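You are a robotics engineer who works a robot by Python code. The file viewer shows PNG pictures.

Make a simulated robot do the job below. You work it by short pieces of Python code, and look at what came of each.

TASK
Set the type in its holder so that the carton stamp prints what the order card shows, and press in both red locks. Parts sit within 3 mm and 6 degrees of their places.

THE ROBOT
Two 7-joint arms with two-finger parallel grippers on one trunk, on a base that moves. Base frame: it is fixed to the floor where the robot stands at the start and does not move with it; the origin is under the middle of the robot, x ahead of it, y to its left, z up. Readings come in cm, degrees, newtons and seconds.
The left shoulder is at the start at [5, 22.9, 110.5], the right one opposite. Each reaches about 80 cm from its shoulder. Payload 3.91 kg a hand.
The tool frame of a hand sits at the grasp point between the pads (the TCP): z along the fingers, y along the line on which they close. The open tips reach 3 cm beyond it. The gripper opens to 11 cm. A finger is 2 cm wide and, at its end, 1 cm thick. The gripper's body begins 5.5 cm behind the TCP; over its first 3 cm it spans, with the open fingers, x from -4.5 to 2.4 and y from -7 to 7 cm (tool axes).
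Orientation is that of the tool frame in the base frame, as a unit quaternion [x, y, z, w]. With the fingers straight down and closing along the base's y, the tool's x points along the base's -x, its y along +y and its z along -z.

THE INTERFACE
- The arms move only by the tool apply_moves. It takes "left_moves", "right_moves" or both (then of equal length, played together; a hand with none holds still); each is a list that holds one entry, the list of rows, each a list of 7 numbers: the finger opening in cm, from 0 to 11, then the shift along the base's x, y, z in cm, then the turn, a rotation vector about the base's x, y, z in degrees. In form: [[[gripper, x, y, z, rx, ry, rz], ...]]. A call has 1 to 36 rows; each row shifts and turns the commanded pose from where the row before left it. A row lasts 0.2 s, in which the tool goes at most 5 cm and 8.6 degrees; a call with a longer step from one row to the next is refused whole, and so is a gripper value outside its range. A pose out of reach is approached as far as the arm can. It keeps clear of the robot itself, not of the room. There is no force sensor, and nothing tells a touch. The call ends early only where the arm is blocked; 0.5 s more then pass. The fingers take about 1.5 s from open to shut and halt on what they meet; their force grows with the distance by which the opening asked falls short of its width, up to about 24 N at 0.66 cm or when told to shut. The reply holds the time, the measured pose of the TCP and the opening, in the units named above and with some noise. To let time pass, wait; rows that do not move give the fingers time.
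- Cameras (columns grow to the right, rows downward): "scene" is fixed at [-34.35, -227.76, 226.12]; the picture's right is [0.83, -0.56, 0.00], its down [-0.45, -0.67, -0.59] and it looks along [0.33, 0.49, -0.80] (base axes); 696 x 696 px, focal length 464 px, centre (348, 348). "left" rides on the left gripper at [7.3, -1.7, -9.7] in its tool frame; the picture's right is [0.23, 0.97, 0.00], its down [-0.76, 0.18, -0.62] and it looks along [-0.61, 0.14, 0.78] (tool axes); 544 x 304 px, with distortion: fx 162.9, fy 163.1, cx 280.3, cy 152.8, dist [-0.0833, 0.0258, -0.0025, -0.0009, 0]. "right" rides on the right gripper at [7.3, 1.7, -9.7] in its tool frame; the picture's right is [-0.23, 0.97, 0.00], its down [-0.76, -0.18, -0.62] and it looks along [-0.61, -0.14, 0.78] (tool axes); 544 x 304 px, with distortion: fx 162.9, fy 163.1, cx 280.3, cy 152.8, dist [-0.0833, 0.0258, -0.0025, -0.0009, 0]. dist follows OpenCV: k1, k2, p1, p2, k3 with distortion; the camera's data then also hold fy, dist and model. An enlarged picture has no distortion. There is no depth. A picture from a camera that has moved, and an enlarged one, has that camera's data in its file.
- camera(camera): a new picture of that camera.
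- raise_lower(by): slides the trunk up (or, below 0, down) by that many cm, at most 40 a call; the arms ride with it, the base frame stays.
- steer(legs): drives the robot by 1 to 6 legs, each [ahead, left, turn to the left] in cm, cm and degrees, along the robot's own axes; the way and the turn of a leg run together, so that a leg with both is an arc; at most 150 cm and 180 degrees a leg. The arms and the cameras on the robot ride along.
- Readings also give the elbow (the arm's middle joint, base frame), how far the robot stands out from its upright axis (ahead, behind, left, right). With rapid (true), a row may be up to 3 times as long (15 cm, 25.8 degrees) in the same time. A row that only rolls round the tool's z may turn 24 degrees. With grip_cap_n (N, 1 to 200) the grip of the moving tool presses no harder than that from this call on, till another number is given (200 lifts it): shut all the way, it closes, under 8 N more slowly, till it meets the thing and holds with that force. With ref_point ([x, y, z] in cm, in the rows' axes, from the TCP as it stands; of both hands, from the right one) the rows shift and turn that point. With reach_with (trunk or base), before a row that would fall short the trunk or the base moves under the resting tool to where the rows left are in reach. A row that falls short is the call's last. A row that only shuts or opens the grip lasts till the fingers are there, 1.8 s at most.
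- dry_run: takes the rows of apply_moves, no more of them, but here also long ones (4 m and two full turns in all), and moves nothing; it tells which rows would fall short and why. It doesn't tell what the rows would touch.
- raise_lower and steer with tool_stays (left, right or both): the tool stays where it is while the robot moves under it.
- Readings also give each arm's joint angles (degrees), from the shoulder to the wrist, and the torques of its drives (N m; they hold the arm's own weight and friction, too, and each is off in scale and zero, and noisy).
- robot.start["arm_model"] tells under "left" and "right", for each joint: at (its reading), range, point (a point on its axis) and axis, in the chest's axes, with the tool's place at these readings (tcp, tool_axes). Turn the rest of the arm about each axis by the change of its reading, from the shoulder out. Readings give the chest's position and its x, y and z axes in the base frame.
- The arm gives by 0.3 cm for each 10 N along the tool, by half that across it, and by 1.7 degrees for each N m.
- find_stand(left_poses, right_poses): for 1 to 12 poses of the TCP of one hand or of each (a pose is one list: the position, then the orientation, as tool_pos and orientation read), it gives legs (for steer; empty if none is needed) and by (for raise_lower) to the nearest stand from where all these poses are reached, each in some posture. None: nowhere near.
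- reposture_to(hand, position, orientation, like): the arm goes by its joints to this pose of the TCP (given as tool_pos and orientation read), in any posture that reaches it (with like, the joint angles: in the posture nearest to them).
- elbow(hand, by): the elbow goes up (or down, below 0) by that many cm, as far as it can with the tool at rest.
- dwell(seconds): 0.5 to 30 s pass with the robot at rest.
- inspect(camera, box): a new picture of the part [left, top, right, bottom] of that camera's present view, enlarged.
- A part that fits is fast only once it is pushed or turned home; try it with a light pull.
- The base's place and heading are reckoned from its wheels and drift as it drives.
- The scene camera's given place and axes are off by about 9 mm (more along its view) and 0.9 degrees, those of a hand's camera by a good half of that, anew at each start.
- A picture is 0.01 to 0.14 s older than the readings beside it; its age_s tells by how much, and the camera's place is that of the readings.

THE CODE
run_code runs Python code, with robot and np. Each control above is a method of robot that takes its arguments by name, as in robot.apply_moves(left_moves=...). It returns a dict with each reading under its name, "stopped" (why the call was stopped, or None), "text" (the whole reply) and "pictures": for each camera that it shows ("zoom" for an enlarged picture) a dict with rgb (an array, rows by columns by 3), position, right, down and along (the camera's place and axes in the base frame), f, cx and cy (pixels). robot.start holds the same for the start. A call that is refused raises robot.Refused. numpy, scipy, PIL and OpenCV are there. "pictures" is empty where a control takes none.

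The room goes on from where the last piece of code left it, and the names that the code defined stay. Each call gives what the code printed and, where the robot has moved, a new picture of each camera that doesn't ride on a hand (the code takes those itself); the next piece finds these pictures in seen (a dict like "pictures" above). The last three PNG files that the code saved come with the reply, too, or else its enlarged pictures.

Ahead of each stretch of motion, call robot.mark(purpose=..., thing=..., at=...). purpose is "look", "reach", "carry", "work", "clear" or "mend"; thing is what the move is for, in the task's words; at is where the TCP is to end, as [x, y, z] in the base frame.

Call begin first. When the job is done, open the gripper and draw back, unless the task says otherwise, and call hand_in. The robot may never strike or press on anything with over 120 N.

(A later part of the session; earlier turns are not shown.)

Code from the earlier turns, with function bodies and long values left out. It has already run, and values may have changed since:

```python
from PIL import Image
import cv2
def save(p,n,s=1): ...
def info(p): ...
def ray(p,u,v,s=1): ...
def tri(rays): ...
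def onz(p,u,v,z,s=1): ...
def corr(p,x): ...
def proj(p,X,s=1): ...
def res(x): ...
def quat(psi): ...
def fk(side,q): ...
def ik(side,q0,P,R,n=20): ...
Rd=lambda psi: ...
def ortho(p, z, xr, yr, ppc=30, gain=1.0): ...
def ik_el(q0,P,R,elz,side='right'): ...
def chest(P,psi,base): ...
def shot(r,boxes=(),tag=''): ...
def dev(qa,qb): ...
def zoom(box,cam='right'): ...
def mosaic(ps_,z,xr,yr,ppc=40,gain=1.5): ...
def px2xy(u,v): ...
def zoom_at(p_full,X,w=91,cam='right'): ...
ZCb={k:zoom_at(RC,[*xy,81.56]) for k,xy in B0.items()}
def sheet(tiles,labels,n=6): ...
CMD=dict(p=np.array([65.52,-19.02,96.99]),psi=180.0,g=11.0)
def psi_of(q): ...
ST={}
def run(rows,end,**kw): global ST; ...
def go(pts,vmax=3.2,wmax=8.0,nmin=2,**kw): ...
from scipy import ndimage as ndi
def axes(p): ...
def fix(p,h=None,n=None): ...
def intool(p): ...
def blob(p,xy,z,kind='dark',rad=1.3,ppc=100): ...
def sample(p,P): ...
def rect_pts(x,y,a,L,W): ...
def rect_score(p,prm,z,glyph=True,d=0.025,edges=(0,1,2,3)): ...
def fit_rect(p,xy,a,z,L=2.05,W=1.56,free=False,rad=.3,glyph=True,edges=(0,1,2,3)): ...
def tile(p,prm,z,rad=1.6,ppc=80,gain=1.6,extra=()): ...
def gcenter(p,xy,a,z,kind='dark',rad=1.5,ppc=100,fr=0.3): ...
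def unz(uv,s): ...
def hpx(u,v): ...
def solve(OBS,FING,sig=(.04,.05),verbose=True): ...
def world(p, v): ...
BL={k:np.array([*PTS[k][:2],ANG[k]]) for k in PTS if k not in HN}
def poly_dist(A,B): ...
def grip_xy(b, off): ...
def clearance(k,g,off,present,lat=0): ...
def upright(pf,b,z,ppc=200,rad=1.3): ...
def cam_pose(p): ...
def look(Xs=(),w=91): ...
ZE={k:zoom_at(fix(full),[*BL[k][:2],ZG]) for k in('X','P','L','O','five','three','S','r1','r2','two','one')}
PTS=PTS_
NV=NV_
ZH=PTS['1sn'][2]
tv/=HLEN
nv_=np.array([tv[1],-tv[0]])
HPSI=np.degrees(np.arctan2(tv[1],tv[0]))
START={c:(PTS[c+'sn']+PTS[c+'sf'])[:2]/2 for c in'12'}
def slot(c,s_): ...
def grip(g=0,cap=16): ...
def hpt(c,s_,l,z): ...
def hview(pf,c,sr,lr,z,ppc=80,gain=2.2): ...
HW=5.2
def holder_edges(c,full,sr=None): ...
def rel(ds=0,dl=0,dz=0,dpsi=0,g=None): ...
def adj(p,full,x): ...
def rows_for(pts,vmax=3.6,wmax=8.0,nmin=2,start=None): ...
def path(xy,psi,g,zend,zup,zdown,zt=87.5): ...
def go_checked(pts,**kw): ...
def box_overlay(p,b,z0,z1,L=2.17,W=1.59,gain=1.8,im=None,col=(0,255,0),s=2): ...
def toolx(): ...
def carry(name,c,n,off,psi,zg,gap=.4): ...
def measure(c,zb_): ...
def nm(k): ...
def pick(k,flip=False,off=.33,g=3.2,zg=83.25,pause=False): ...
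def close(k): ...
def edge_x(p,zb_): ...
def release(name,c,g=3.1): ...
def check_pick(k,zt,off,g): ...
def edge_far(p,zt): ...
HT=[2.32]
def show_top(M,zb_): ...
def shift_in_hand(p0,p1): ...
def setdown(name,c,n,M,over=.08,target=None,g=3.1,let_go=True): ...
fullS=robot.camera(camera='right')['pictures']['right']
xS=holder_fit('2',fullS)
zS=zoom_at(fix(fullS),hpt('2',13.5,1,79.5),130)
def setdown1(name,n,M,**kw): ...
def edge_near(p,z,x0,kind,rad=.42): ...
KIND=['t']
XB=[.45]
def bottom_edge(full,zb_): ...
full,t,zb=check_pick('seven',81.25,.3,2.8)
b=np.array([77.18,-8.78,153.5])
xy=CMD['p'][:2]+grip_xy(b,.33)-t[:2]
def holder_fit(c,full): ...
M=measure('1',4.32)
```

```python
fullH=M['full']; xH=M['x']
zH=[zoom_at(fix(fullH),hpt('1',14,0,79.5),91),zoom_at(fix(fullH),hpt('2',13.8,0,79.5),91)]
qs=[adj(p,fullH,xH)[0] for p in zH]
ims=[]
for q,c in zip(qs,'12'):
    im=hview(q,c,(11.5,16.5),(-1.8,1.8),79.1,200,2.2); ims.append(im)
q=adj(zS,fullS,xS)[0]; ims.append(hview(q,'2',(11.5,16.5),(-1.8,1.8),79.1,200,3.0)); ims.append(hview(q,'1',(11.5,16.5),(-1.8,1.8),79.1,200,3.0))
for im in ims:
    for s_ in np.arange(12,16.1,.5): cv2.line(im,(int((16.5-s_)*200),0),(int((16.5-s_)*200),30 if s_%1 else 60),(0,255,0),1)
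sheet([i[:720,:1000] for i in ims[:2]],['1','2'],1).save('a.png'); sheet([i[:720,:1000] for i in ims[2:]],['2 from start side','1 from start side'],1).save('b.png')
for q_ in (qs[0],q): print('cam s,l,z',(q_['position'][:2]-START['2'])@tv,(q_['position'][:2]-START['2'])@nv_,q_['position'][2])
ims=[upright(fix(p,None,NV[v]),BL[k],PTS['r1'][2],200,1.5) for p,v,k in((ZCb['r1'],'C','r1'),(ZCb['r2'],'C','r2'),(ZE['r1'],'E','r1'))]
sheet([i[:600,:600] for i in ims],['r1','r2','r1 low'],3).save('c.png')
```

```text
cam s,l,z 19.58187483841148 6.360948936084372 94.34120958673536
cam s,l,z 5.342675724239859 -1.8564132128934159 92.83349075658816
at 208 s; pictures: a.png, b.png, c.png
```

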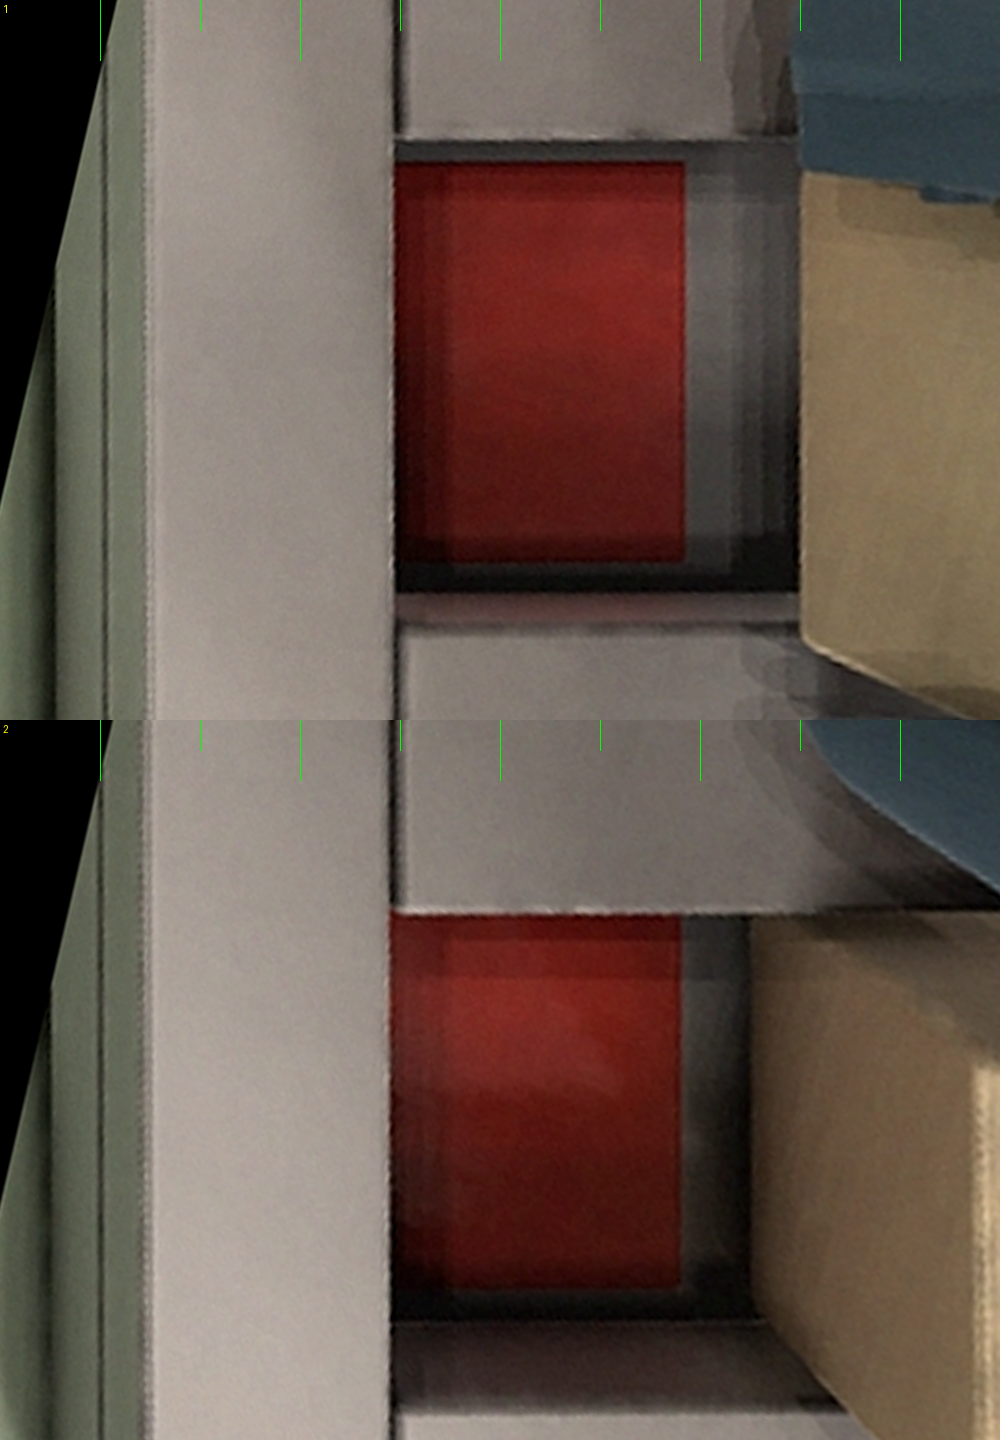

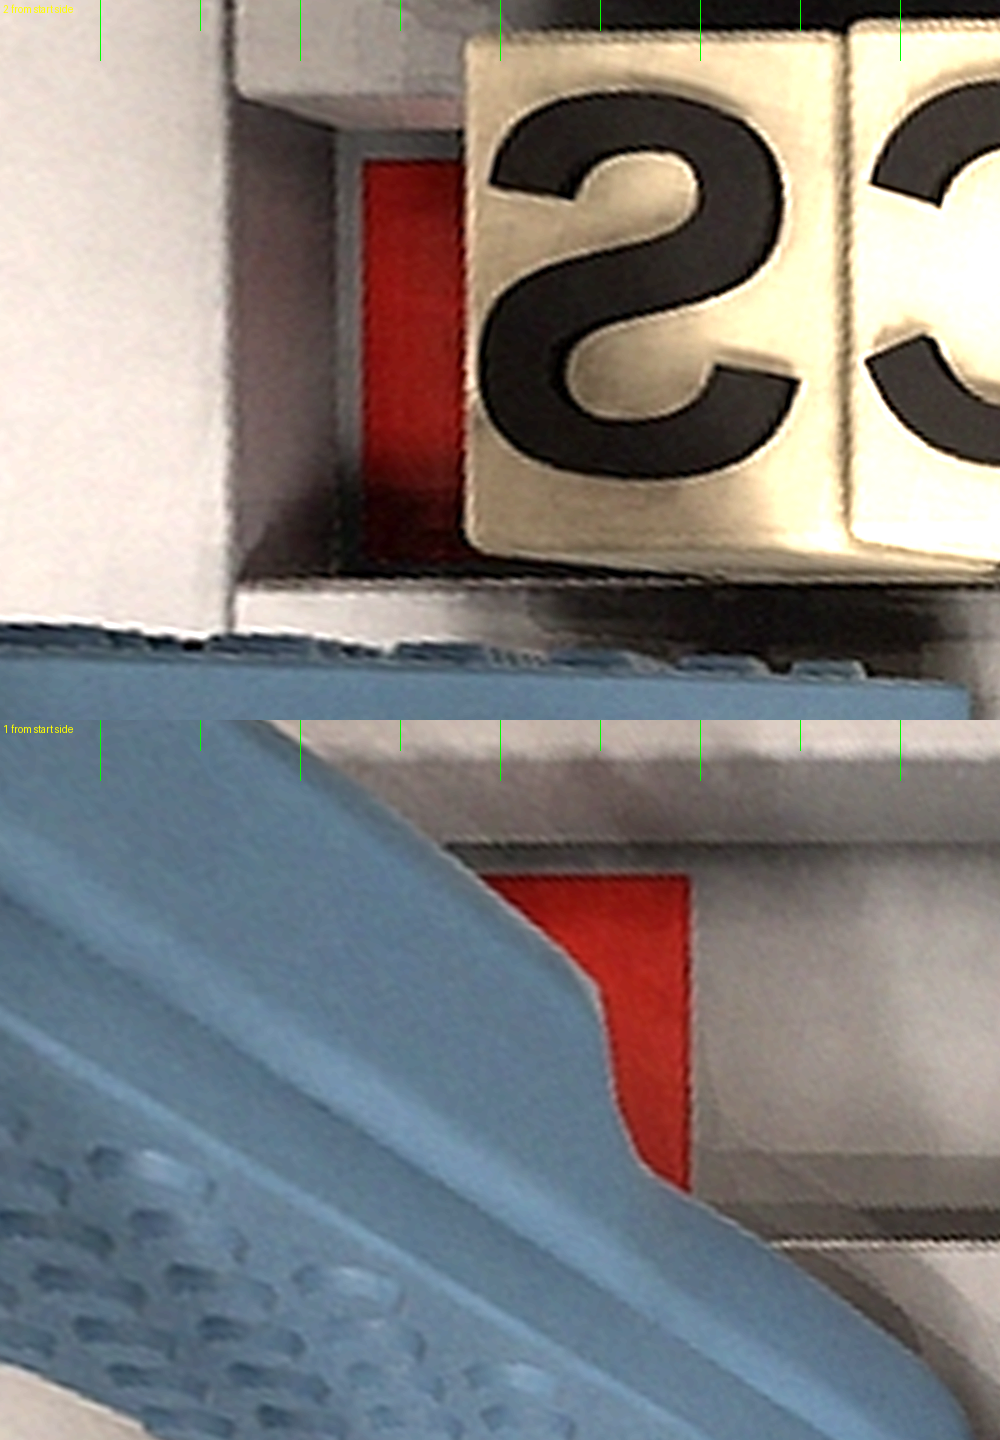

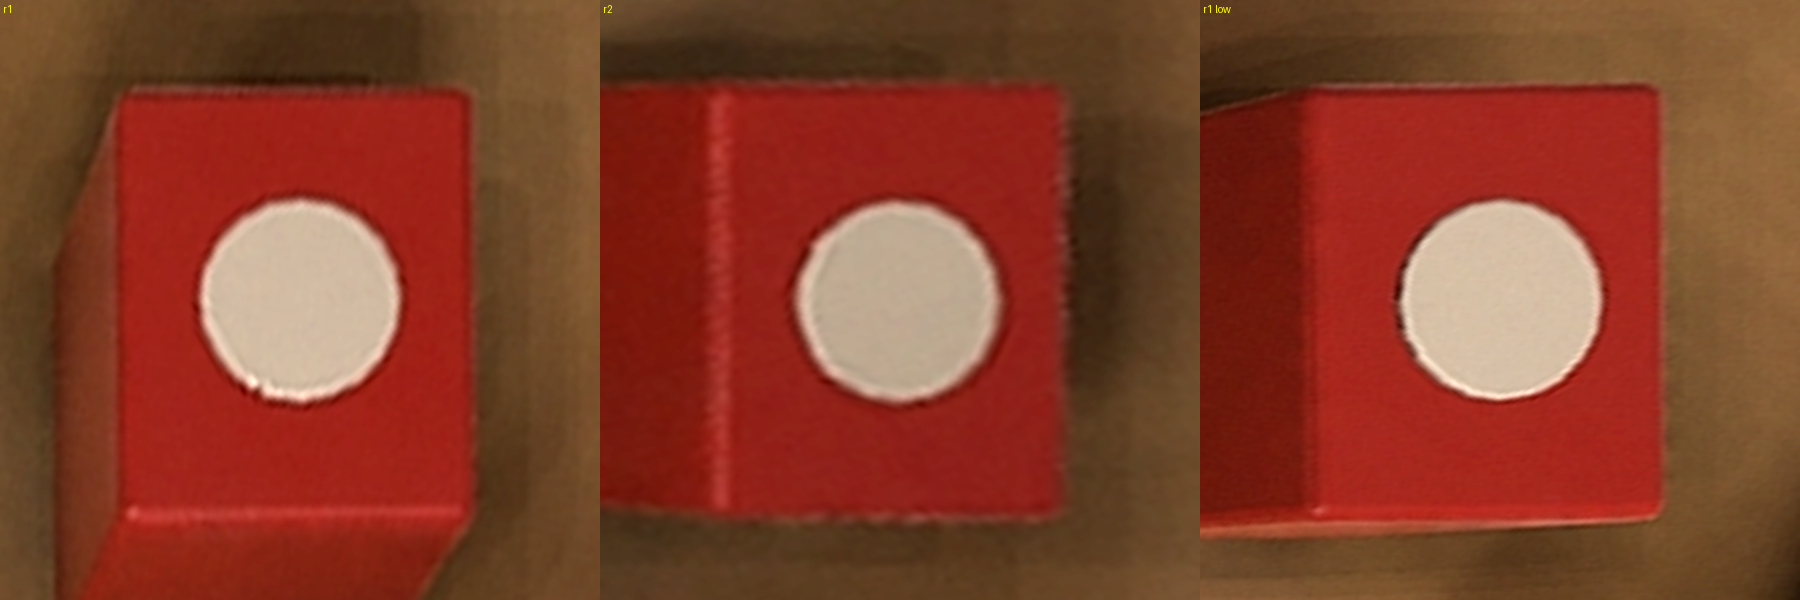

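```python
setdown1('type 1',7,M,over=.08)
full1=robot.camera(camera='right')['pictures']['right']; x1=holder_fit('1',full1); z1e=zoom_at(fix(full1),hpt('1',13.5,0,79.5),91)
im=hview(adj(z1e,full1,x1)[0],'1',(11.5,16.5),(-1.8,1.8),79.1,200,2.4); Image.fromarray(im).save('d.png')
pick('r1',off=.17,g=3.2,zg=83.2)
KIND[0]='r'; XB[0]=.65; HT[0]=2.1
d=slot('1',13.80+.22)
robot.mark(purpose='carry',thing='red lock',at=[*map(float,d),83.2])
go_checked(path(d,HPSI,0,83.2+2.6,83.2+2.7,83.2+3.2,zt=83.2+4.2))
M=measure('1',4.12)
```

```text
dl 0.048 dz -1.42 ds -0.44
t 209.6 pos [57.73, -30.26, 83.32] err [-0.04  0.1   0.05] psi 92.11 tilt [-0.08 -0.08] g 2.11 q [10.8, 46.1, -24.4, 110.0, 46.6, -96.8, 119.2] el [31.38, -44.78, 99.96] stop None
cam-tcp [ 57.72 -30.44  83.26] minus cmd [-0.04 -0.08 -0.01] psi 92.12 tilt [-0.1   0.05]
holder: n 0 12 lat 0.003 yaw -0.08 halfwidth 5.197 rms 0.004
down: tcp z 83.26 (aim 83.28), front edge 0.37 (was 0.38), l 0.000
t 210.1 pos [57.72, -30.28, 83.31] err [-0.05  0.08  0.04] psi 92.11 tilt [-0.08 -0.08] g 3.13 q [10.8, 46.1, -24.3, 109.9, 46.6, -96.7, 119.1] el [31.38, -44.78, 99.96] stop None
cam-tcp [ 57.71 -30.45  83.25] minus cmd [-0.05 -0.09 -0.02] psi 92.11 tilt [-0.1   0.02]
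holder: n 0 12 lat -0.005 yaw -0.12 halfwidth 5.196 rms 0.004
holder: n 0 12 lat 0.010 yaw 0.18 halfwidth 5.196 rms 0.003
r1 psi 136.6 clear [(0.96, 'K'), (3.42, 'X')]
t 213.3 pos [70.07, -12.95, 83.23] err [0.06 0.03 0.03] psi 136.57 tilt [0.15 0.06] g 3.13 q [41.8, 18.7, -49.2, 79.3, 41.6, -96.7, 83.9] el [46.19, -31.63, 100.08] stop None
cam-tcp [ 70.04 -13.08  83.21] minus cmd [ 0.02 -0.1   0.01] psi 136.56 tilt [ 0.08 -0.04]
t 214.1 pos [70.06, -12.94, 83.21] err [0.05 0.04 0.01] psi 136.57 tilt [0.15 0.06] g 2.1 q [41.8, 18.7, -49.2, 79.2, 41.6, -96.6, 83.9] el [46.19, -31.63, 100.08] stop None
t 217.2 pos [57.73, -28.68, 85.69] err [ 0.07 -0.09 -0.11] psi 92.11 tilt [ 0.24 -0.08] g 2.1 q [16.1, 48.9, -29.6, 113.8, 50.6, -98.4, 125.4] el [33.12, -45.76, 101.61] stop None
cam-tcp [ 57.58 -28.72  85.84] minus cmd [-0.08 -0.13  0.04] psi 92.00 tilt [0.16 0.03]
holder: n 12 12 lat -0.069 yaw 0.02 halfwidth 5.226 rms 0.001
part: centre s 13.85  l -0.020  bottom z 81.65  yaw 0.02  front edge in tool 0.70 | tcp s 13.95 z 85.77
at 217 s; pictures: scene, d.png, c.png, a.png
```

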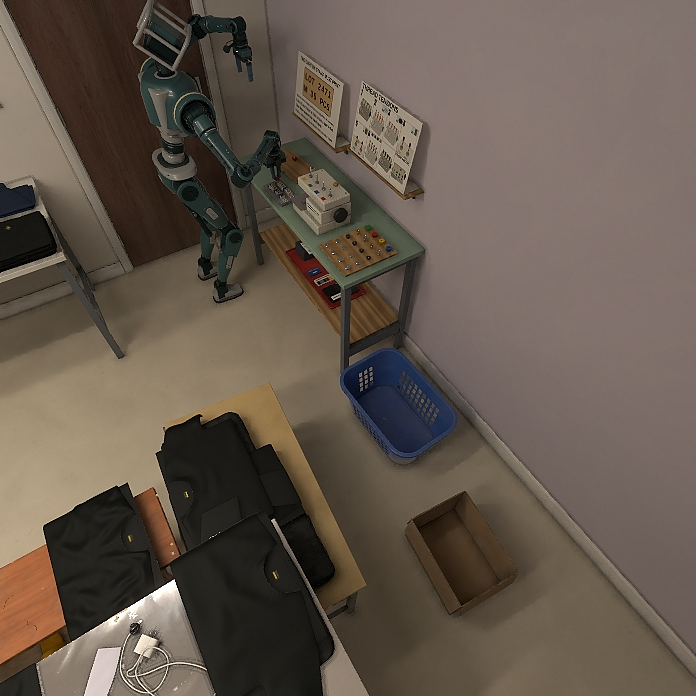

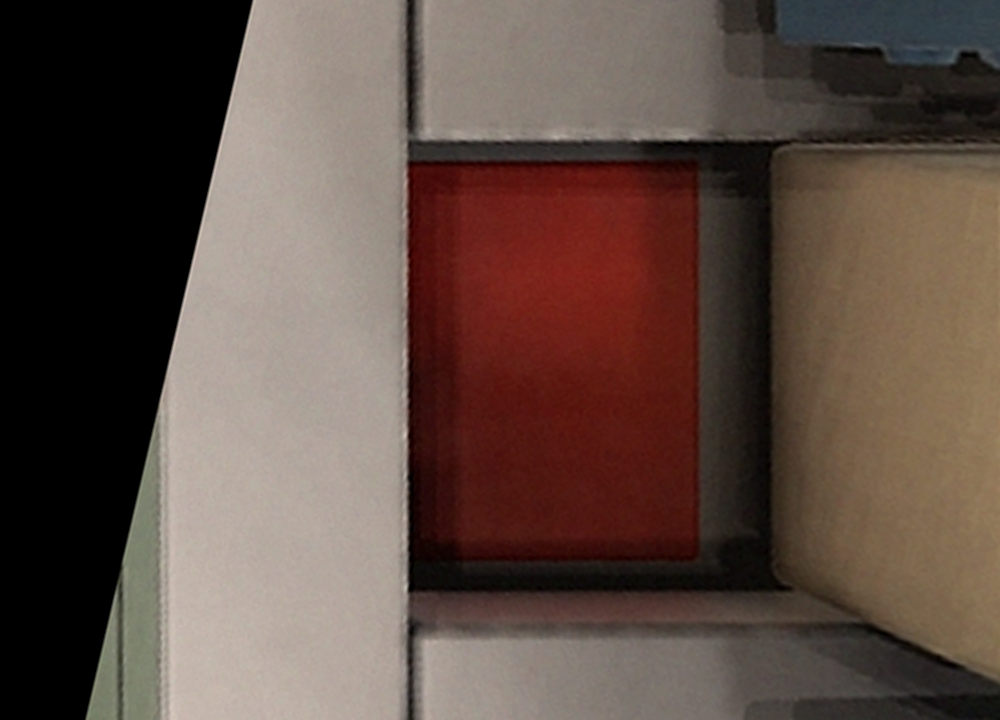

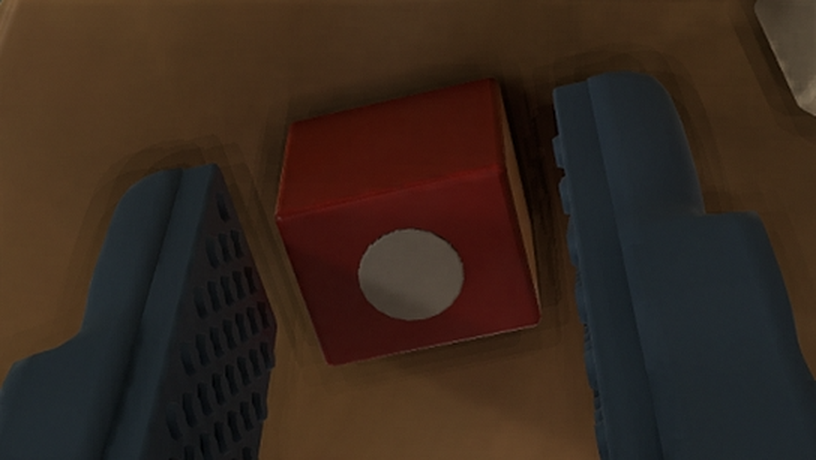

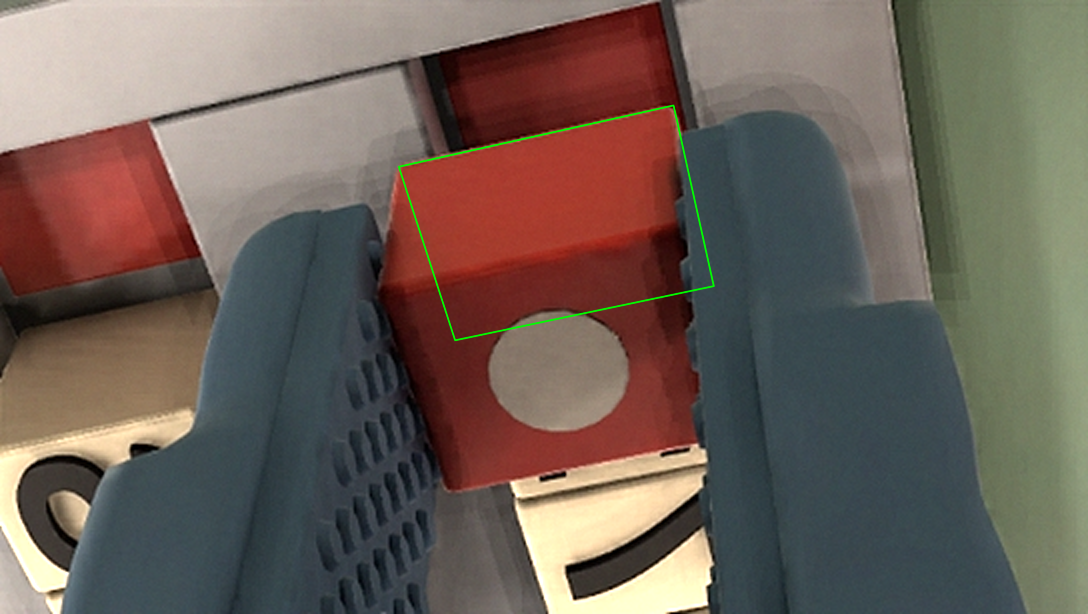

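```python
def lock_measure(c,M,zb_,zt_):
    full=M['full']; t,R=cam_pose(full); q,dd=adj(zoom_at(fix(full),hpt(c,14.5,0,80.2),91),full,M['x']); tt=t+dd
    # end wall: dark joint line on the walls beside the channel, and silhouette over the red mark
    ss=np.arange(14.3,15.3,.005); out=[]
    for l0 in(-1.9,1.7):
        Lt,S=np.meshgrid(np.linspace(l0-.3,l0+.3,20),ss); v=sample(q,hpt(c,S,Lt,ZH)).mean((1,2)); out.append(ss[np.argmin(ndi.gaussian_filter1d(v,2))])
    Lt,S=np.meshgrid(np.linspace(-.6,.6,20),ss); v=sample(q,hpt(c,S,Lt,ZH)).mean(1)[:,1]; out.append(ss[np.argmax(np.gradient(ndi.gaussian_filter1d(v,2)))])
    qp=adj(M['p'],full,M['x'])[0]
    X,sz=gcenter(qp,tt[:2]-.2*R[:2,0],0,tt[2]-zt_,'light',rad=.8)
    sd=(X[:2]-START[c])@tv; ld=(X[:2]-START[c])@nv_
    sf=((tt+R@[M['xb'],0,zb_])[:2]-START[c])@tv
    print('wall',np.round(out,3),'dot s %.3f l %.3f size'%(sd,ld),sz,'front bottom s %.3f -> centre %.3f'%(sf,sf-.88),'dot in tool',(R.T@(X-tt)).round(3))
    return out,sd,sf,ld
out,sd,sf,ld=lock_measure('1',M,4.12,2.09)
```

```text
wall [14.72  14.715 14.735] dot s 13.714 l -0.036 size (np.float64(0.95), np.float64(0.96)) front bottom s 14.595 -> centre 13.715 dot in tool [-0.181 -0.01   2.09 ]
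at 217 s; pictures: 512_zoom.png
```

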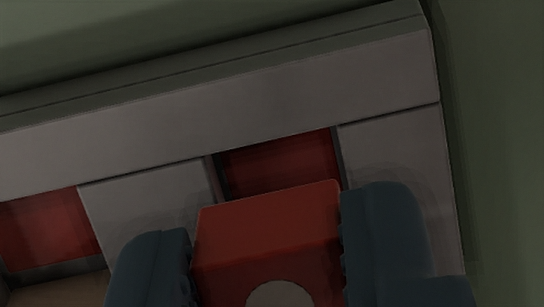

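```python
robot.mark(purpose='work',thing='red lock',at=[*map(float,CMD['p'][:2]),82.8])
tq0=np.array(ST['right_joint torques']); print(tq0)
dz=83.2-M['t'][2]; dl=.03; ds=-.01
v=lambda a,b,z:[0,*map(float,a*tv+b*nv_),float(z),0.,0.,0.]
rows=[v(ds,dl,-.15),v(0,0,-.3)]+[v(0,0,(dz+.45)/5)]*5
run(rows,rel(ds,dl,dz),grip_cap_n=200)
def lock_state(c,tag='a.png'):
    full,t,ps_,_=look(); x=holder_fit(c,full); q,dd=adj(full,full,x); tt=t+dd; R=cam_pose(full)[1]
    p=zoom_at(fix(full),t+[0,0,-2.6]); save(p,tag,2)
    X,sz=gcenter(fix(p),t[:2]-.2*R[:2,0],0,t[2]-2.09,'light',rad=.8)
    print('tcp z %.2f cmd z %.2f l %.3f dot in tool'%(tt[2],CMD['p'][2],(tt[:2]-START[c])@nv_),(R.T@(X-t)).round(3),[float(a) for a in sz],'torques',ST['right_joint torques'])
    return full,x,p
_=lock_state('1')
```

```text
[ 8.08  4.99  4.32  3.13 -0.01  0.08 -0.02]
t 218.9 pos [57.75, -28.6, 83.38] err [0.06 0.   0.15] psi 92.11 tilt [ 0.24 -0.08] g 2.11 q [14.5, 47.8, -31.0, 111.0, 48.1, -94.9, 124.1] el [32.53, -45.09, 100.87] stop None
cam-tcp [ 57.64 -28.66  83.38] minus cmd [-0.05 -0.06  0.15] psi 92.08 tilt [ 0.16 -0.03]
holder: n 0 12 lat 0.115 yaw 4.24 halfwidth 5.226 rms 0.002
tcp z 83.31 cmd z 83.23 l -0.152 dot in tool [-0.179 -0.012  2.09 ] [0.97, 0.96] torques [6.98, 4.47, 3.37, 2.73, -0.02, 0.21, 0.02]
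at 219 s; pictures: scene, a.png
```

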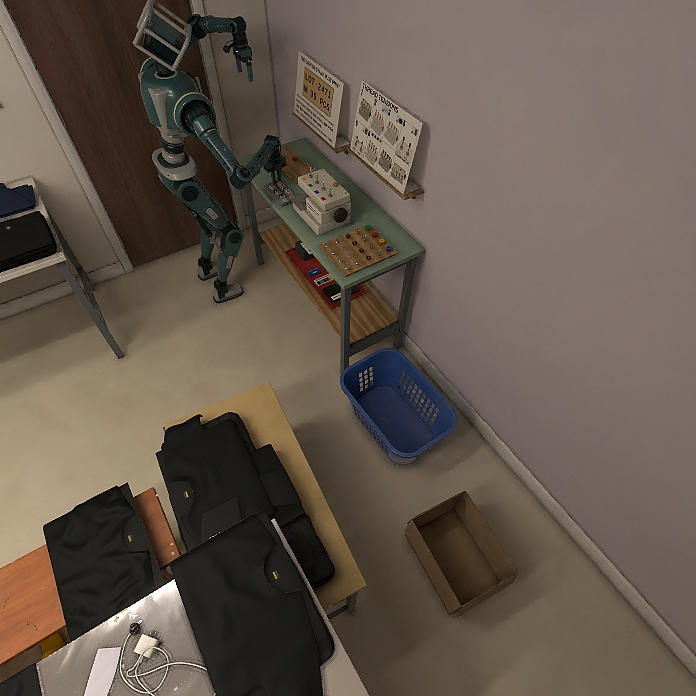

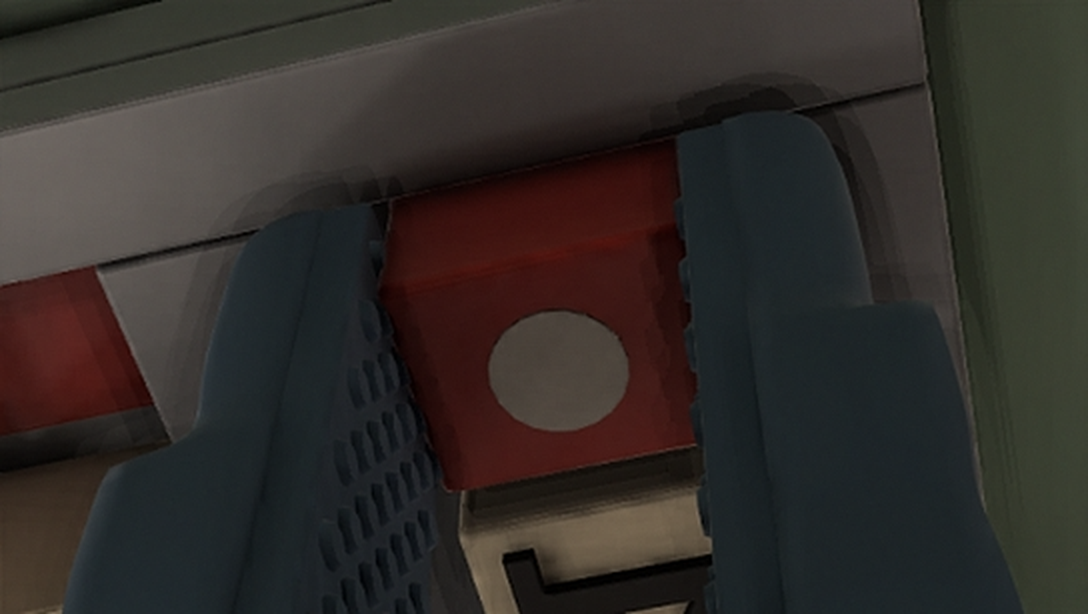

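```python
pre=_
run([v(0,0,-.2),v(0,0,-.2),v(0,0,-.15),v(0,0,0)],rel(0,0,-.55))
post=lock_state('1')
```

```text
t 219.8 pos [57.81, -28.64, 83.19] err [ 0.12 -0.04  0.51] psi 92.11 tilt [ 0.41 -0.24] g 2.11 q [14.5, 47.6, -31.1, 110.7, 47.8, -94.9, 124.1] el [32.65, -45.1, 100.75] stop None
cam-tcp [ 57.82 -28.67  83.13] minus cmd [ 0.13 -0.07  0.45] psi 92.14 tilt [ 0.3  -0.15]
holder: n 0 12 lat 0.161 yaw 1.94 halfwidth 5.260 rms 0.000
tcp z 82.99 cmd z 82.68 l -0.045 dot in tool [-0.179 -0.01   2.09 ] [0.96, 0.97] torques [4.15, 3.56, 1.37, 1.71, 0.32, 0.28, 0.03]
at 220 s; pictures: scene, a.png
```

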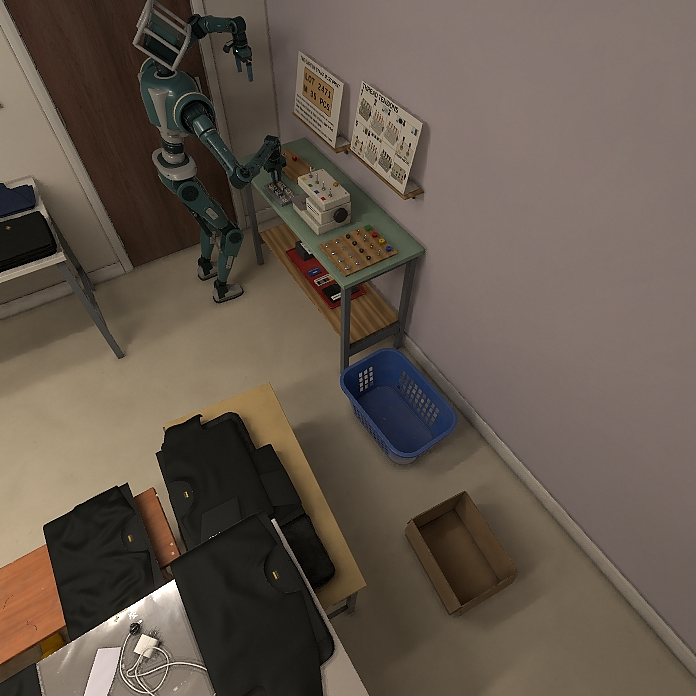

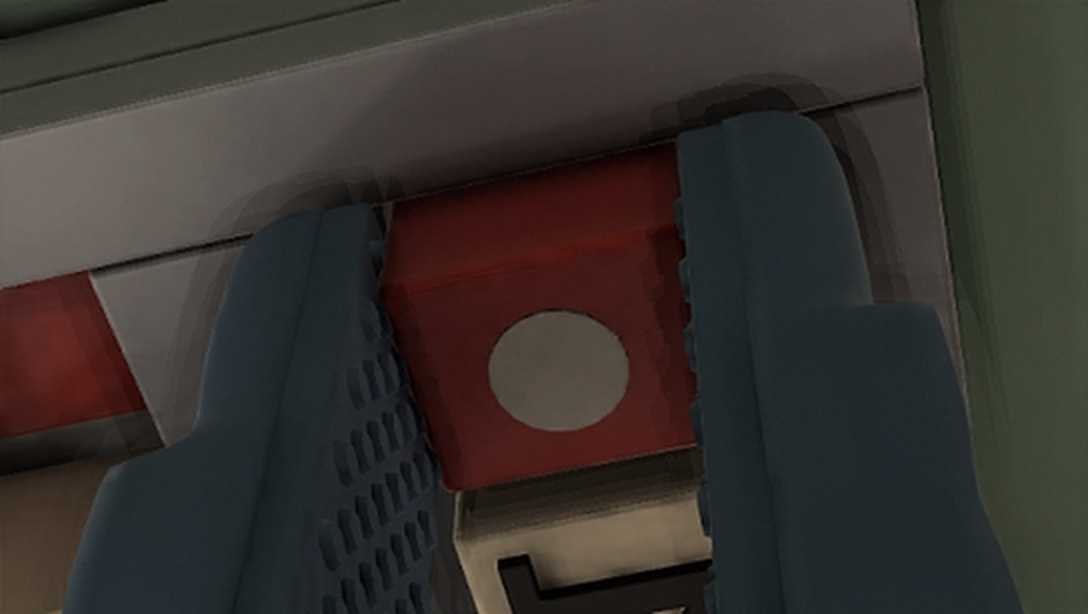

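```python
def scale_z(p,full,c='1'):
    """camera height over the holder from the distance between the far outer edge and channel 2's far edge"""
    t,R=cam_pose(full); q=fix(p); res=[]
    edges=[(2.92,'out'),(-3.44,'red')] if c=='1' else [(-2.92,'out'),(3.46,'red')]
    for l0,kind in edges:
        l=np.arange(l0-.45,l0+.45,.004); S,Lt=np.meshgrid(np.linspace(13.9,14.45,25) if kind=='red' else np.linspace(14.0,15.3,25),l); vv=sample(q,hpt(c,S,Lt,ZH)).mean(1)
        f=np.log(vv[:,0]+3)-np.log(vv[:,1]+3); g=np.abs(np.gradient(ndi.gaussian_filter1d(f,3))); i=np.argmax(g[10:-10])+10
        w=g[i-9:i+10]; res.append((l[i-9:i+10]*w).sum()/w.sum())
    return res,abs(res[0]-res[1]),q['position'][2]-ZH,t[2]
ref=scale_z(M['p'],M['full']); print(ref)
D0=ref[1]*(ref[2]+M['t'][2]-ref[3])/ref[2]; print('true distance',D0)
for nm_,(f_,x_,p_) in(('before',pre),('pressed',post)):
    r_=scale_z(p_,f_); print(nm_,np.round(r_[0],3),'tcp z %.3f'%(r_[3]+r_[2]*(D0/r_[1]-1)))
p1=zoom_at(fix(post[0]),hpt('1',14,-1,ZH),130)
save(zoom([258,163,298,203],'scene'),'b.png',1.3)
```

```text
([np.float64(2.9839426821946544), np.float64(-3.5193328309475285)], np.float64(6.503275513142183), np.float64(15.595289410689375), np.float64(85.84252004915507))
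true distance 6.471341822168884
before [ 2.942 -3.469] tcp z 83.503
pressed [ 3.08  -3.247] tcp z 83.425
at 220 s; pictures: b.png
```

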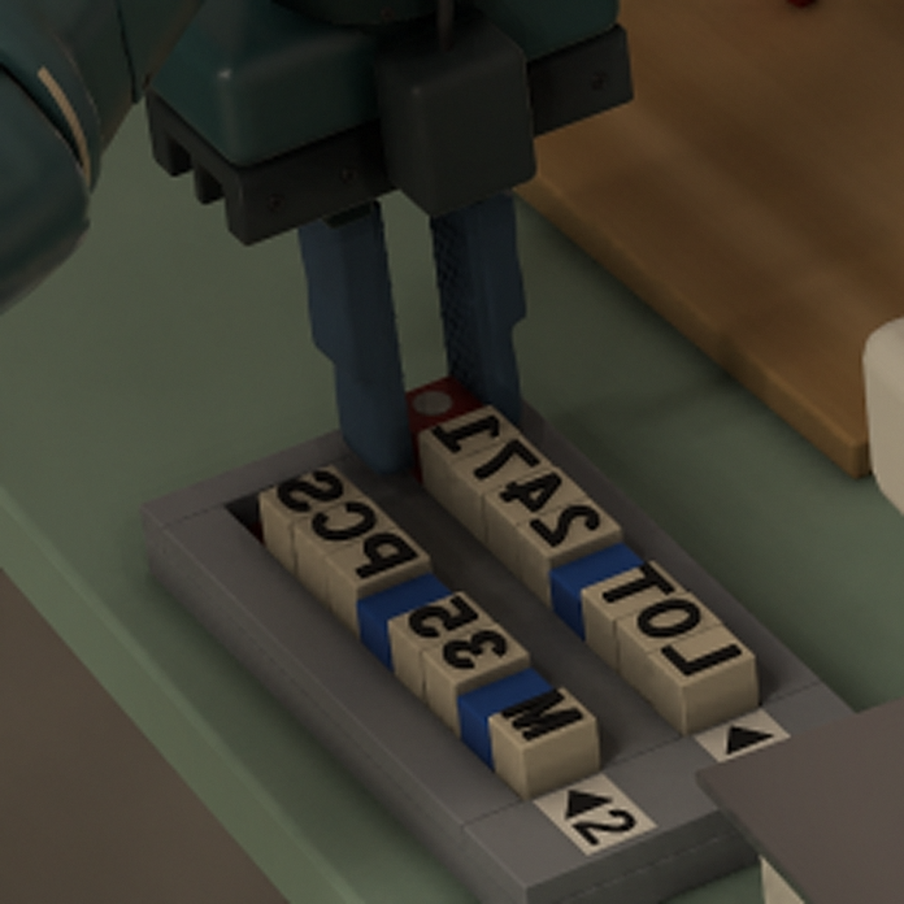

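```python
def prof(p,l0,sr,c='1'):
    q=fix(p); l=np.arange(l0-.35,l0+.35,.004); S,Lt=np.meshgrid(np.linspace(*sr,25),l); return l,sample(q,hpt(c,S,Lt,ZH)).mean(1)
def step(p,l0,sr,kind):
    l,vv=prof(p,l0,sr); f=(np.log(vv[:,1]+3)-.5*np.log(vv[:,0]+3)-.5*np.log(vv[:,2]+3)) if kind=='g' else vv[:,1]
    a,b=f[:25].mean(),f[-25:].mean()
    if kind=='g': return l[0]+.004*np.clip((b-f)/(b-a),0,1).sum()
    g=np.gradient(ndi.gaussian_filter1d(f,3)); return l[np.argmax(g[5:-5])+5]
for nm_,p_,f_,x0 in(('hover',M['p'],M['full'],-.07),('type1 hover',zH[1],fullH,.096),('before',pre[2],pre[0],0),('pressed',post[2],post[0],.15)):
    pg=zH[0] if nm_=='type1 hover' else p_
    a=step(pg,2.91+x0,(14.0,14.5) if nm_=='hover' else (14.3,15.2),'g'); b=step(p_,-3.44+x0,(13.7,14.3),'r'); t=cam_pose(f_)[0]; H_=fix(p_)['position'][2]-ZH
    print(nm_,round(a,3),round(b,3),'D %.3f'%(a-b),'read z %.2f'%t[2],'z if D=6.35: %.2f'%(t[2]+H_*(6.35/(a-b)-1)))
```

```text
hover 2.882 -3.512 D 6.394 read z 85.84 z if D=6.35: 85.73
type1 hover 3.017 -3.37 D 6.387 read z 84.76 z if D=6.35: 84.68
before 2.933 -3.462 D 6.395 read z 83.38 z if D=6.35: 83.29
pressed 3.072 -3.24 D 6.312 read z 83.13 z if D=6.35: 83.21
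at 220 s; pictures: none, as the robot has not moved
```

```python
def height(st,c='1'):
    f_,x_,p_=st; t=cam_pose(f_)[0]; x0=(t[:2]-START[c])@nv_
    a=step(p_,2.91+x0,(14.3,15.2),'g'); b=step(p_,-3.44+x0,(13.7,14.3),'r'); H_=fix(p_)['position'][2]-ZH
    z=t[2]+H_*(6.35/(a-b)-1)+.03; print('height over holder as tcp z %.2f'%z); return z
run([v(0,0,-.2),v(0,0,-.2),v(0,0,0)],rel(0,0,-.4))
hard=lock_state('1','b.png'); zs=height(hard)
up=zs+.24-CMD['p'][2]
run([v(0,0,up*.3),v(0,0,up*.3),v(0,0,up*.25),v(0,0,up*.15)],rel(0,0,up))
pull=lock_state('1'); height(pull)
```

```text
t 220.5 pos [57.81, -28.64, 83.19] err [ 0.12 -0.04  0.91] psi 92.11 tilt [ 0.41 -0.24] g 2.11 q [14.6, 47.5, -31.1, 110.5, 47.8, -94.8, 123.9] el [32.65, -45.1, 100.75] stop None
cam-tcp [ 57.83 -28.67  83.13] minus cmd [ 0.14 -0.07  0.85] psi 92.16 tilt [ 0.34 -0.16]
holder: n 0 12 lat 0.107 yaw 1.57 halfwidth 5.316 rms 0.000
tcp z 82.85 cmd z 82.28 l -0.025 dot in tool [-0.184 -0.012  2.091] [0.96, 0.96] torques [2.93, 3.3, 0.35, -0.12, -0.21, 0.82, -0.01]
height over holder as tcp z 83.24
t 221.4 pos [57.82, -28.64, 83.19] err [ 0.13 -0.04 -0.29] psi 92.11 tilt [ 0.24 -0.08] g 2.11 q [14.4, 47.7, -30.9, 111.1, 47.9, -95.0, 124.2] el [32.77, -45.06, 100.8] stop None
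cam-tcp [ 57.83 -28.68  83.13] minus cmd [ 0.14 -0.08 -0.35] psi 92.16 tilt [ 0.26 -0.05]
holder: n 0 12 lat 0.240 yaw 0.82 halfwidth 5.152 rms 0.001
tcp z 83.25 cmd z 83.48 l -0.035 dot in tool [-0.183 -0.009  2.09 ] [0.96, 0.97] torques [8.6, 5.32, 4.99, 4.37, 0.31, -0.4, -0.03]
height over holder as tcp z 83.24
at 221 s; pictures: scene, b.png, a.png
```

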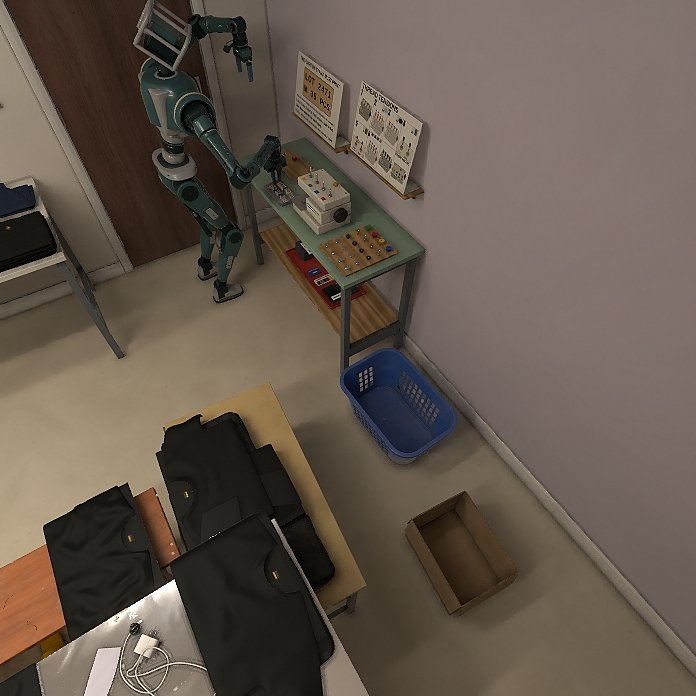

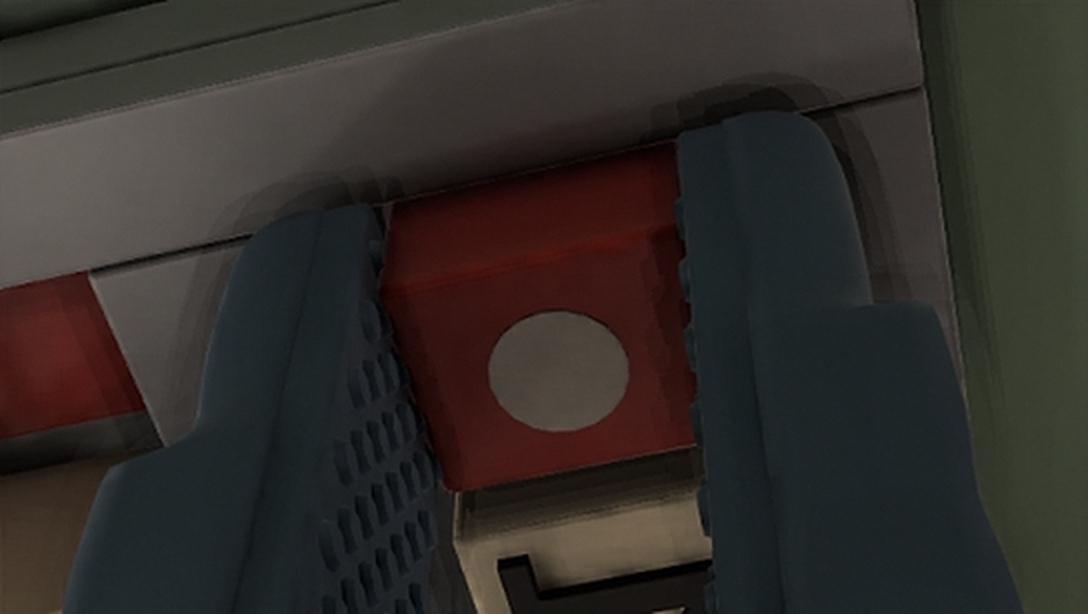

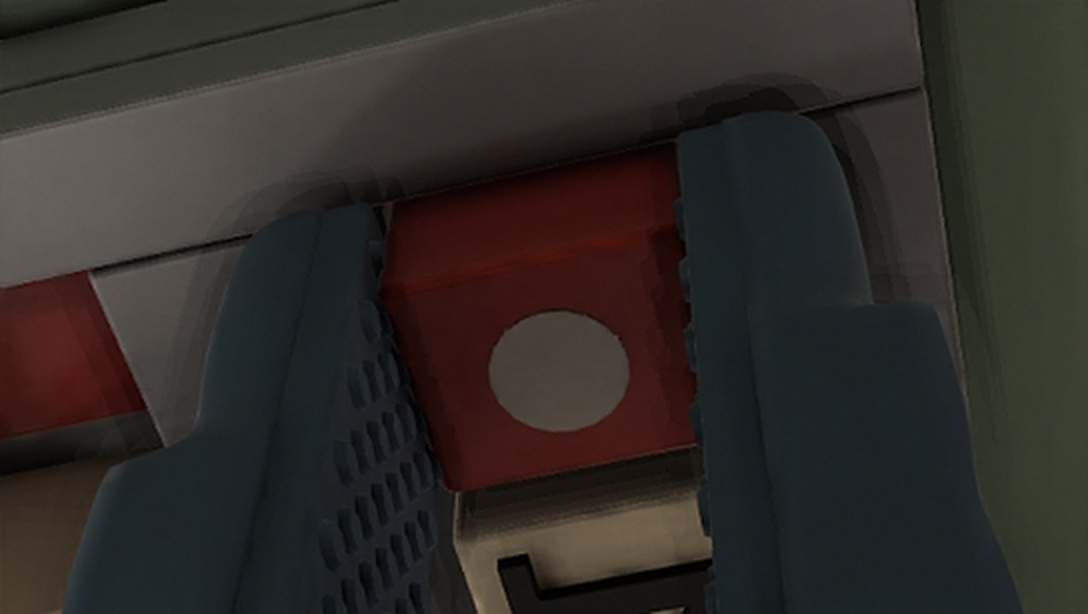

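```python
robot.mark(purpose='clear',thing='red lock',at=[*map(float,CMD['p'][:2]),86.0])
grip(3.1)
full,t,ps_,(zb,)=look([CMD['p']+[0,0,-2.6]],110); save(zb,'b.png',1.5)
pick('r2',off=.17,g=3.2,zg=83.2)
d=slot('2',13.80+.22)
robot.mark(purpose='carry',thing='red lock',at=[*map(float,d),83.2])
go_checked(path(d,HPSI,0,83.2+2.6,83.2+2.7,83.2+3.2,zt=83.2+4.2))
M=measure('2',4.12)
out,sd,sf,ld=lock_measure('2',M,4.12,2.09)
```

```text
t 222.1 pos [57.75, -28.51, 83.59] err [0.06 0.09 0.11] psi 92.11 tilt [ 0.24 -0.08] g 3.08 q [14.6, 47.8, -30.8, 111.4, 48.1, -95.4, 124.3] el [32.74, -44.84, 100.72] stop None
cam-tcp [ 57.68 -28.57  83.54] minus cmd [-0.01  0.03  0.06] psi 92.17 tilt [ 0.19 -0.11]
r2 psi 191.6 clear [(2.31, 'K'), (6.58, 'K')]
t 226.5 pos [76.39, -14.32, 83.25] err [ 0.05 -0.07  0.05] psi 191.71 tilt [-0.01  0.11] g 3.08 q [54.6, 16.0, -59.0, 58.5, 51.5, -87.1, 22.5] el [50.72, -29.65, 104.85] stop None
cam-tcp [ 76.31 -14.31  83.28] minus cmd [-0.02 -0.05  0.08] psi 191.53 tilt [ 0.01 -0.01]
t 227.4 pos [76.39, -14.31, 83.26] err [ 0.05 -0.06  0.06] psi 191.71 tilt [-0.01  0.11] g 2.1 q [54.6, 16.0, -59.0, 58.6, 51.5, -87.1, 22.5] el [50.72, -29.65, 104.85] stop None
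t 231.9 pos [53.22, -28.73, 85.77] err [ 0.13  0.05 -0.03] psi 92.11 tilt [-0.08 -0.24] g 2.1 q [7.9, 54.5, -27.7, 122.5, 51.3, -95.7, 130.0] el [29.62, -47.57, 102.96] stop None
cam-tcp [ 52.98 -28.87  85.72] minus cmd [-0.11 -0.09 -0.08] psi 92.07 tilt [-0.24 -0.12]
holder: n 12 12 lat -0.101 yaw -0.25 halfwidth 5.182 rms 0.002
part: centre s 13.87  l -0.031  bottom z 81.65  yaw 0.37  front edge in tool 0.67 | tcp s 14.01 z 85.77
wall [14.67  14.68  14.695] dot s 13.709 l -0.029 size (np.float64(0.95), np.float64(0.97)) front bottom s 14.596 -> centre 13.716 dot in tool [-0.22  -0.007  2.09 ]
at 232 s; pictures: scene, b.png, c.png, a.png
```

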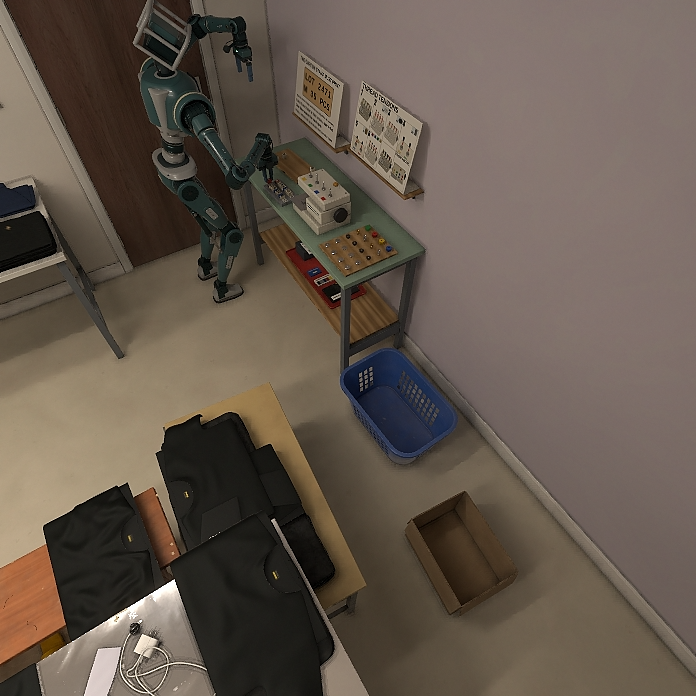

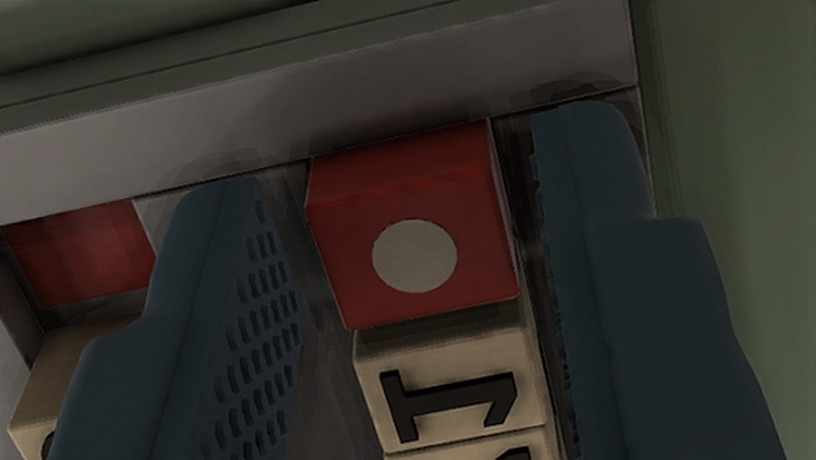

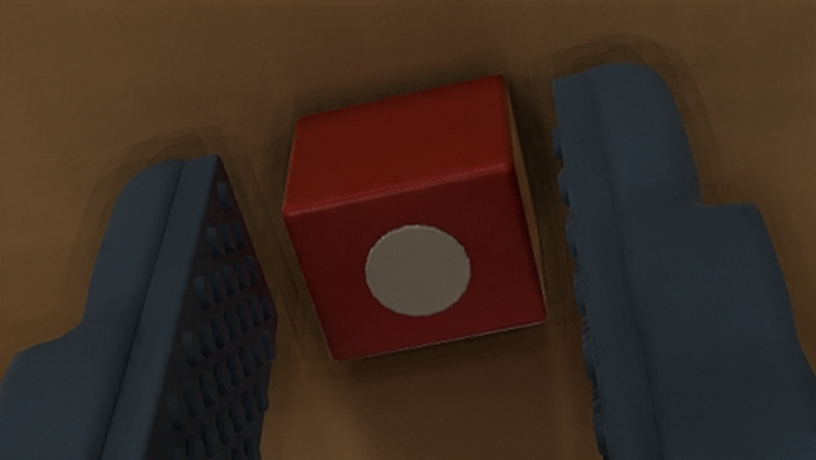

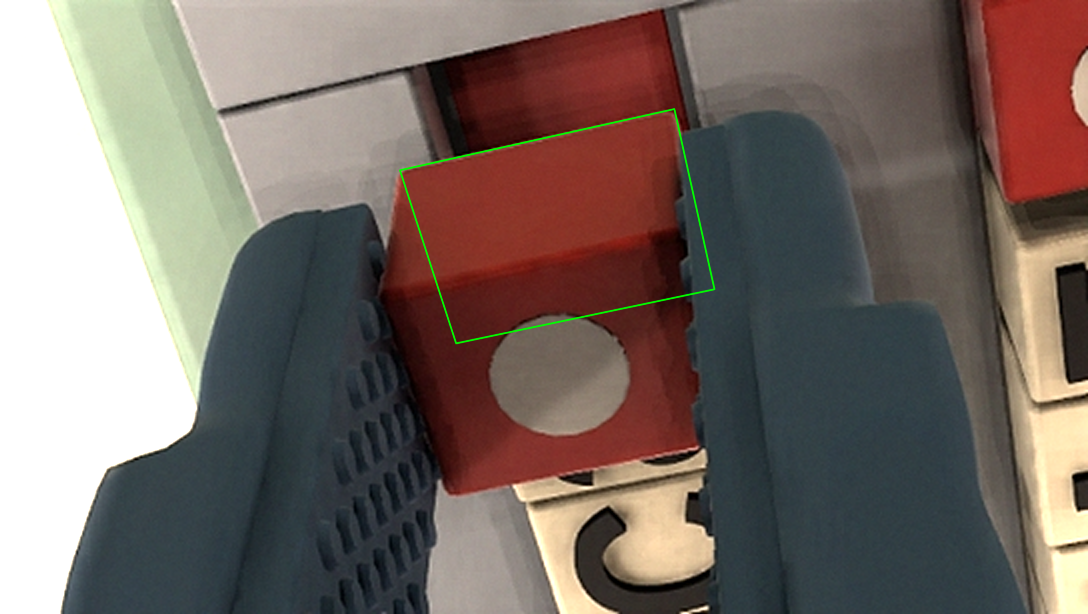

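```python
robot.mark(purpose='work',thing='red lock',at=[*map(float,CMD['p'][:2]),82.8])
print(ST['right_joint torques'])
dz=83.2-M['t'][2]; dl=.01; ds=-.04
run([v(ds,dl,-.15),v(0,0,-.3)]+[v(0,0,(dz+.45)/5)]*5,rel(ds,dl,dz),grip_cap_n=200)
pre2=lock_state('2','c.png')
zin=np.mean([cam_pose(pre2[0])[0][2],ST['right_tool_pos'][2]]); print('z in',zin)
assert zin<83.55,'did not enter'
run([v(0,0,-.25)]*3+[v(0,0,-.15),v(0,0,0)],rel(0,0,-.9))
hard2=lock_state('2','b.png')
run([v(0,0,.35),v(0,0,.35),v(0,0,.28),v(0,0,.17)],rel(0,0,1.15))
pull2=lock_state('2','a.png')
```

```text
[5.7, 5.44, 3.83, 3.0, -0.09, 0.08, -0.03]
t 233.5 pos [53.21, -28.8, 83.41] err [0.11 0.02 0.18] psi 92.11 tilt [-0.08 -0.24] g 2.1 q [6.4, 53.2, -29.3, 119.4, 48.5, -92.4, 128.5] el [29.47, -46.89, 102.69] stop None
cam-tcp [ 53.05 -28.79  83.34] minus cmd [-0.05  0.03  0.11] psi 92.00 tilt [-0.22 -0.08]
holder: n 12 12 lat -0.064 yaw -0.19 halfwidth 5.220 rms 0.002
tcp z 83.29 cmd z 83.23 l 0.029 dot in tool [-0.216 -0.013  2.09 ] [0.96, 0.96] torques [6.07, 5.52, 3.78, 2.82, -0.18, -0.06, -0.03]
z in 83.37316868868413
t 234.6 pos [53.11, -28.8, 83.23] err [0.01 0.02 0.9 ] psi 91.94 tilt [-0.08 -0.08] g 2.1 q [6.3, 53.1, -29.3, 119.0, 48.4, -92.0, 128.2] el [29.19, -47.1, 102.55] stop None
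cam-tcp [ 53.1  -28.75  83.15] minus cmd [0.01 0.07 0.83] psi 91.98 tilt [ 0.   -0.03]
holder: n 12 12 lat -0.026 yaw -2.25 halfwidth 5.181 rms 0.001
tcp z 83.20 cmd z 82.33 l 0.044 dot in tool [-0.218 -0.011  2.09 ] [0.96, 0.96] torques [2.67, 5.05, 1.19, -0.84, -0.84, 0.48, -0.02]
t 235.8 pos [53.15, -28.78, 83.55] err [0.05 0.04 0.07] psi 91.95 tilt [-0.16 -0.16] g 2.1 q [6.4, 53.3, -29.0, 119.7, 48.7, -92.6, 128.5] el [29.15, -47.03, 102.56] stop None
cam-tcp [ 53.12 -28.93  83.53] minus cmd [ 0.03 -0.11  0.06] psi 91.99 tilt [-0.13 -0.07]
holder: n 12 12 lat 0.029 yaw -0.19 halfwidth 5.214 rms 0.001
tcp z 83.50 cmd z 83.48 l 0.005 dot in tool [-0.222 -0.007  2.09 ] [0.96, 0.97] torques [6.66, 5.83, 3.97, 3.18, -0.25, -0.21, 0.05]
at 236 s; pictures: scene, c.png, b.png, a.png
```

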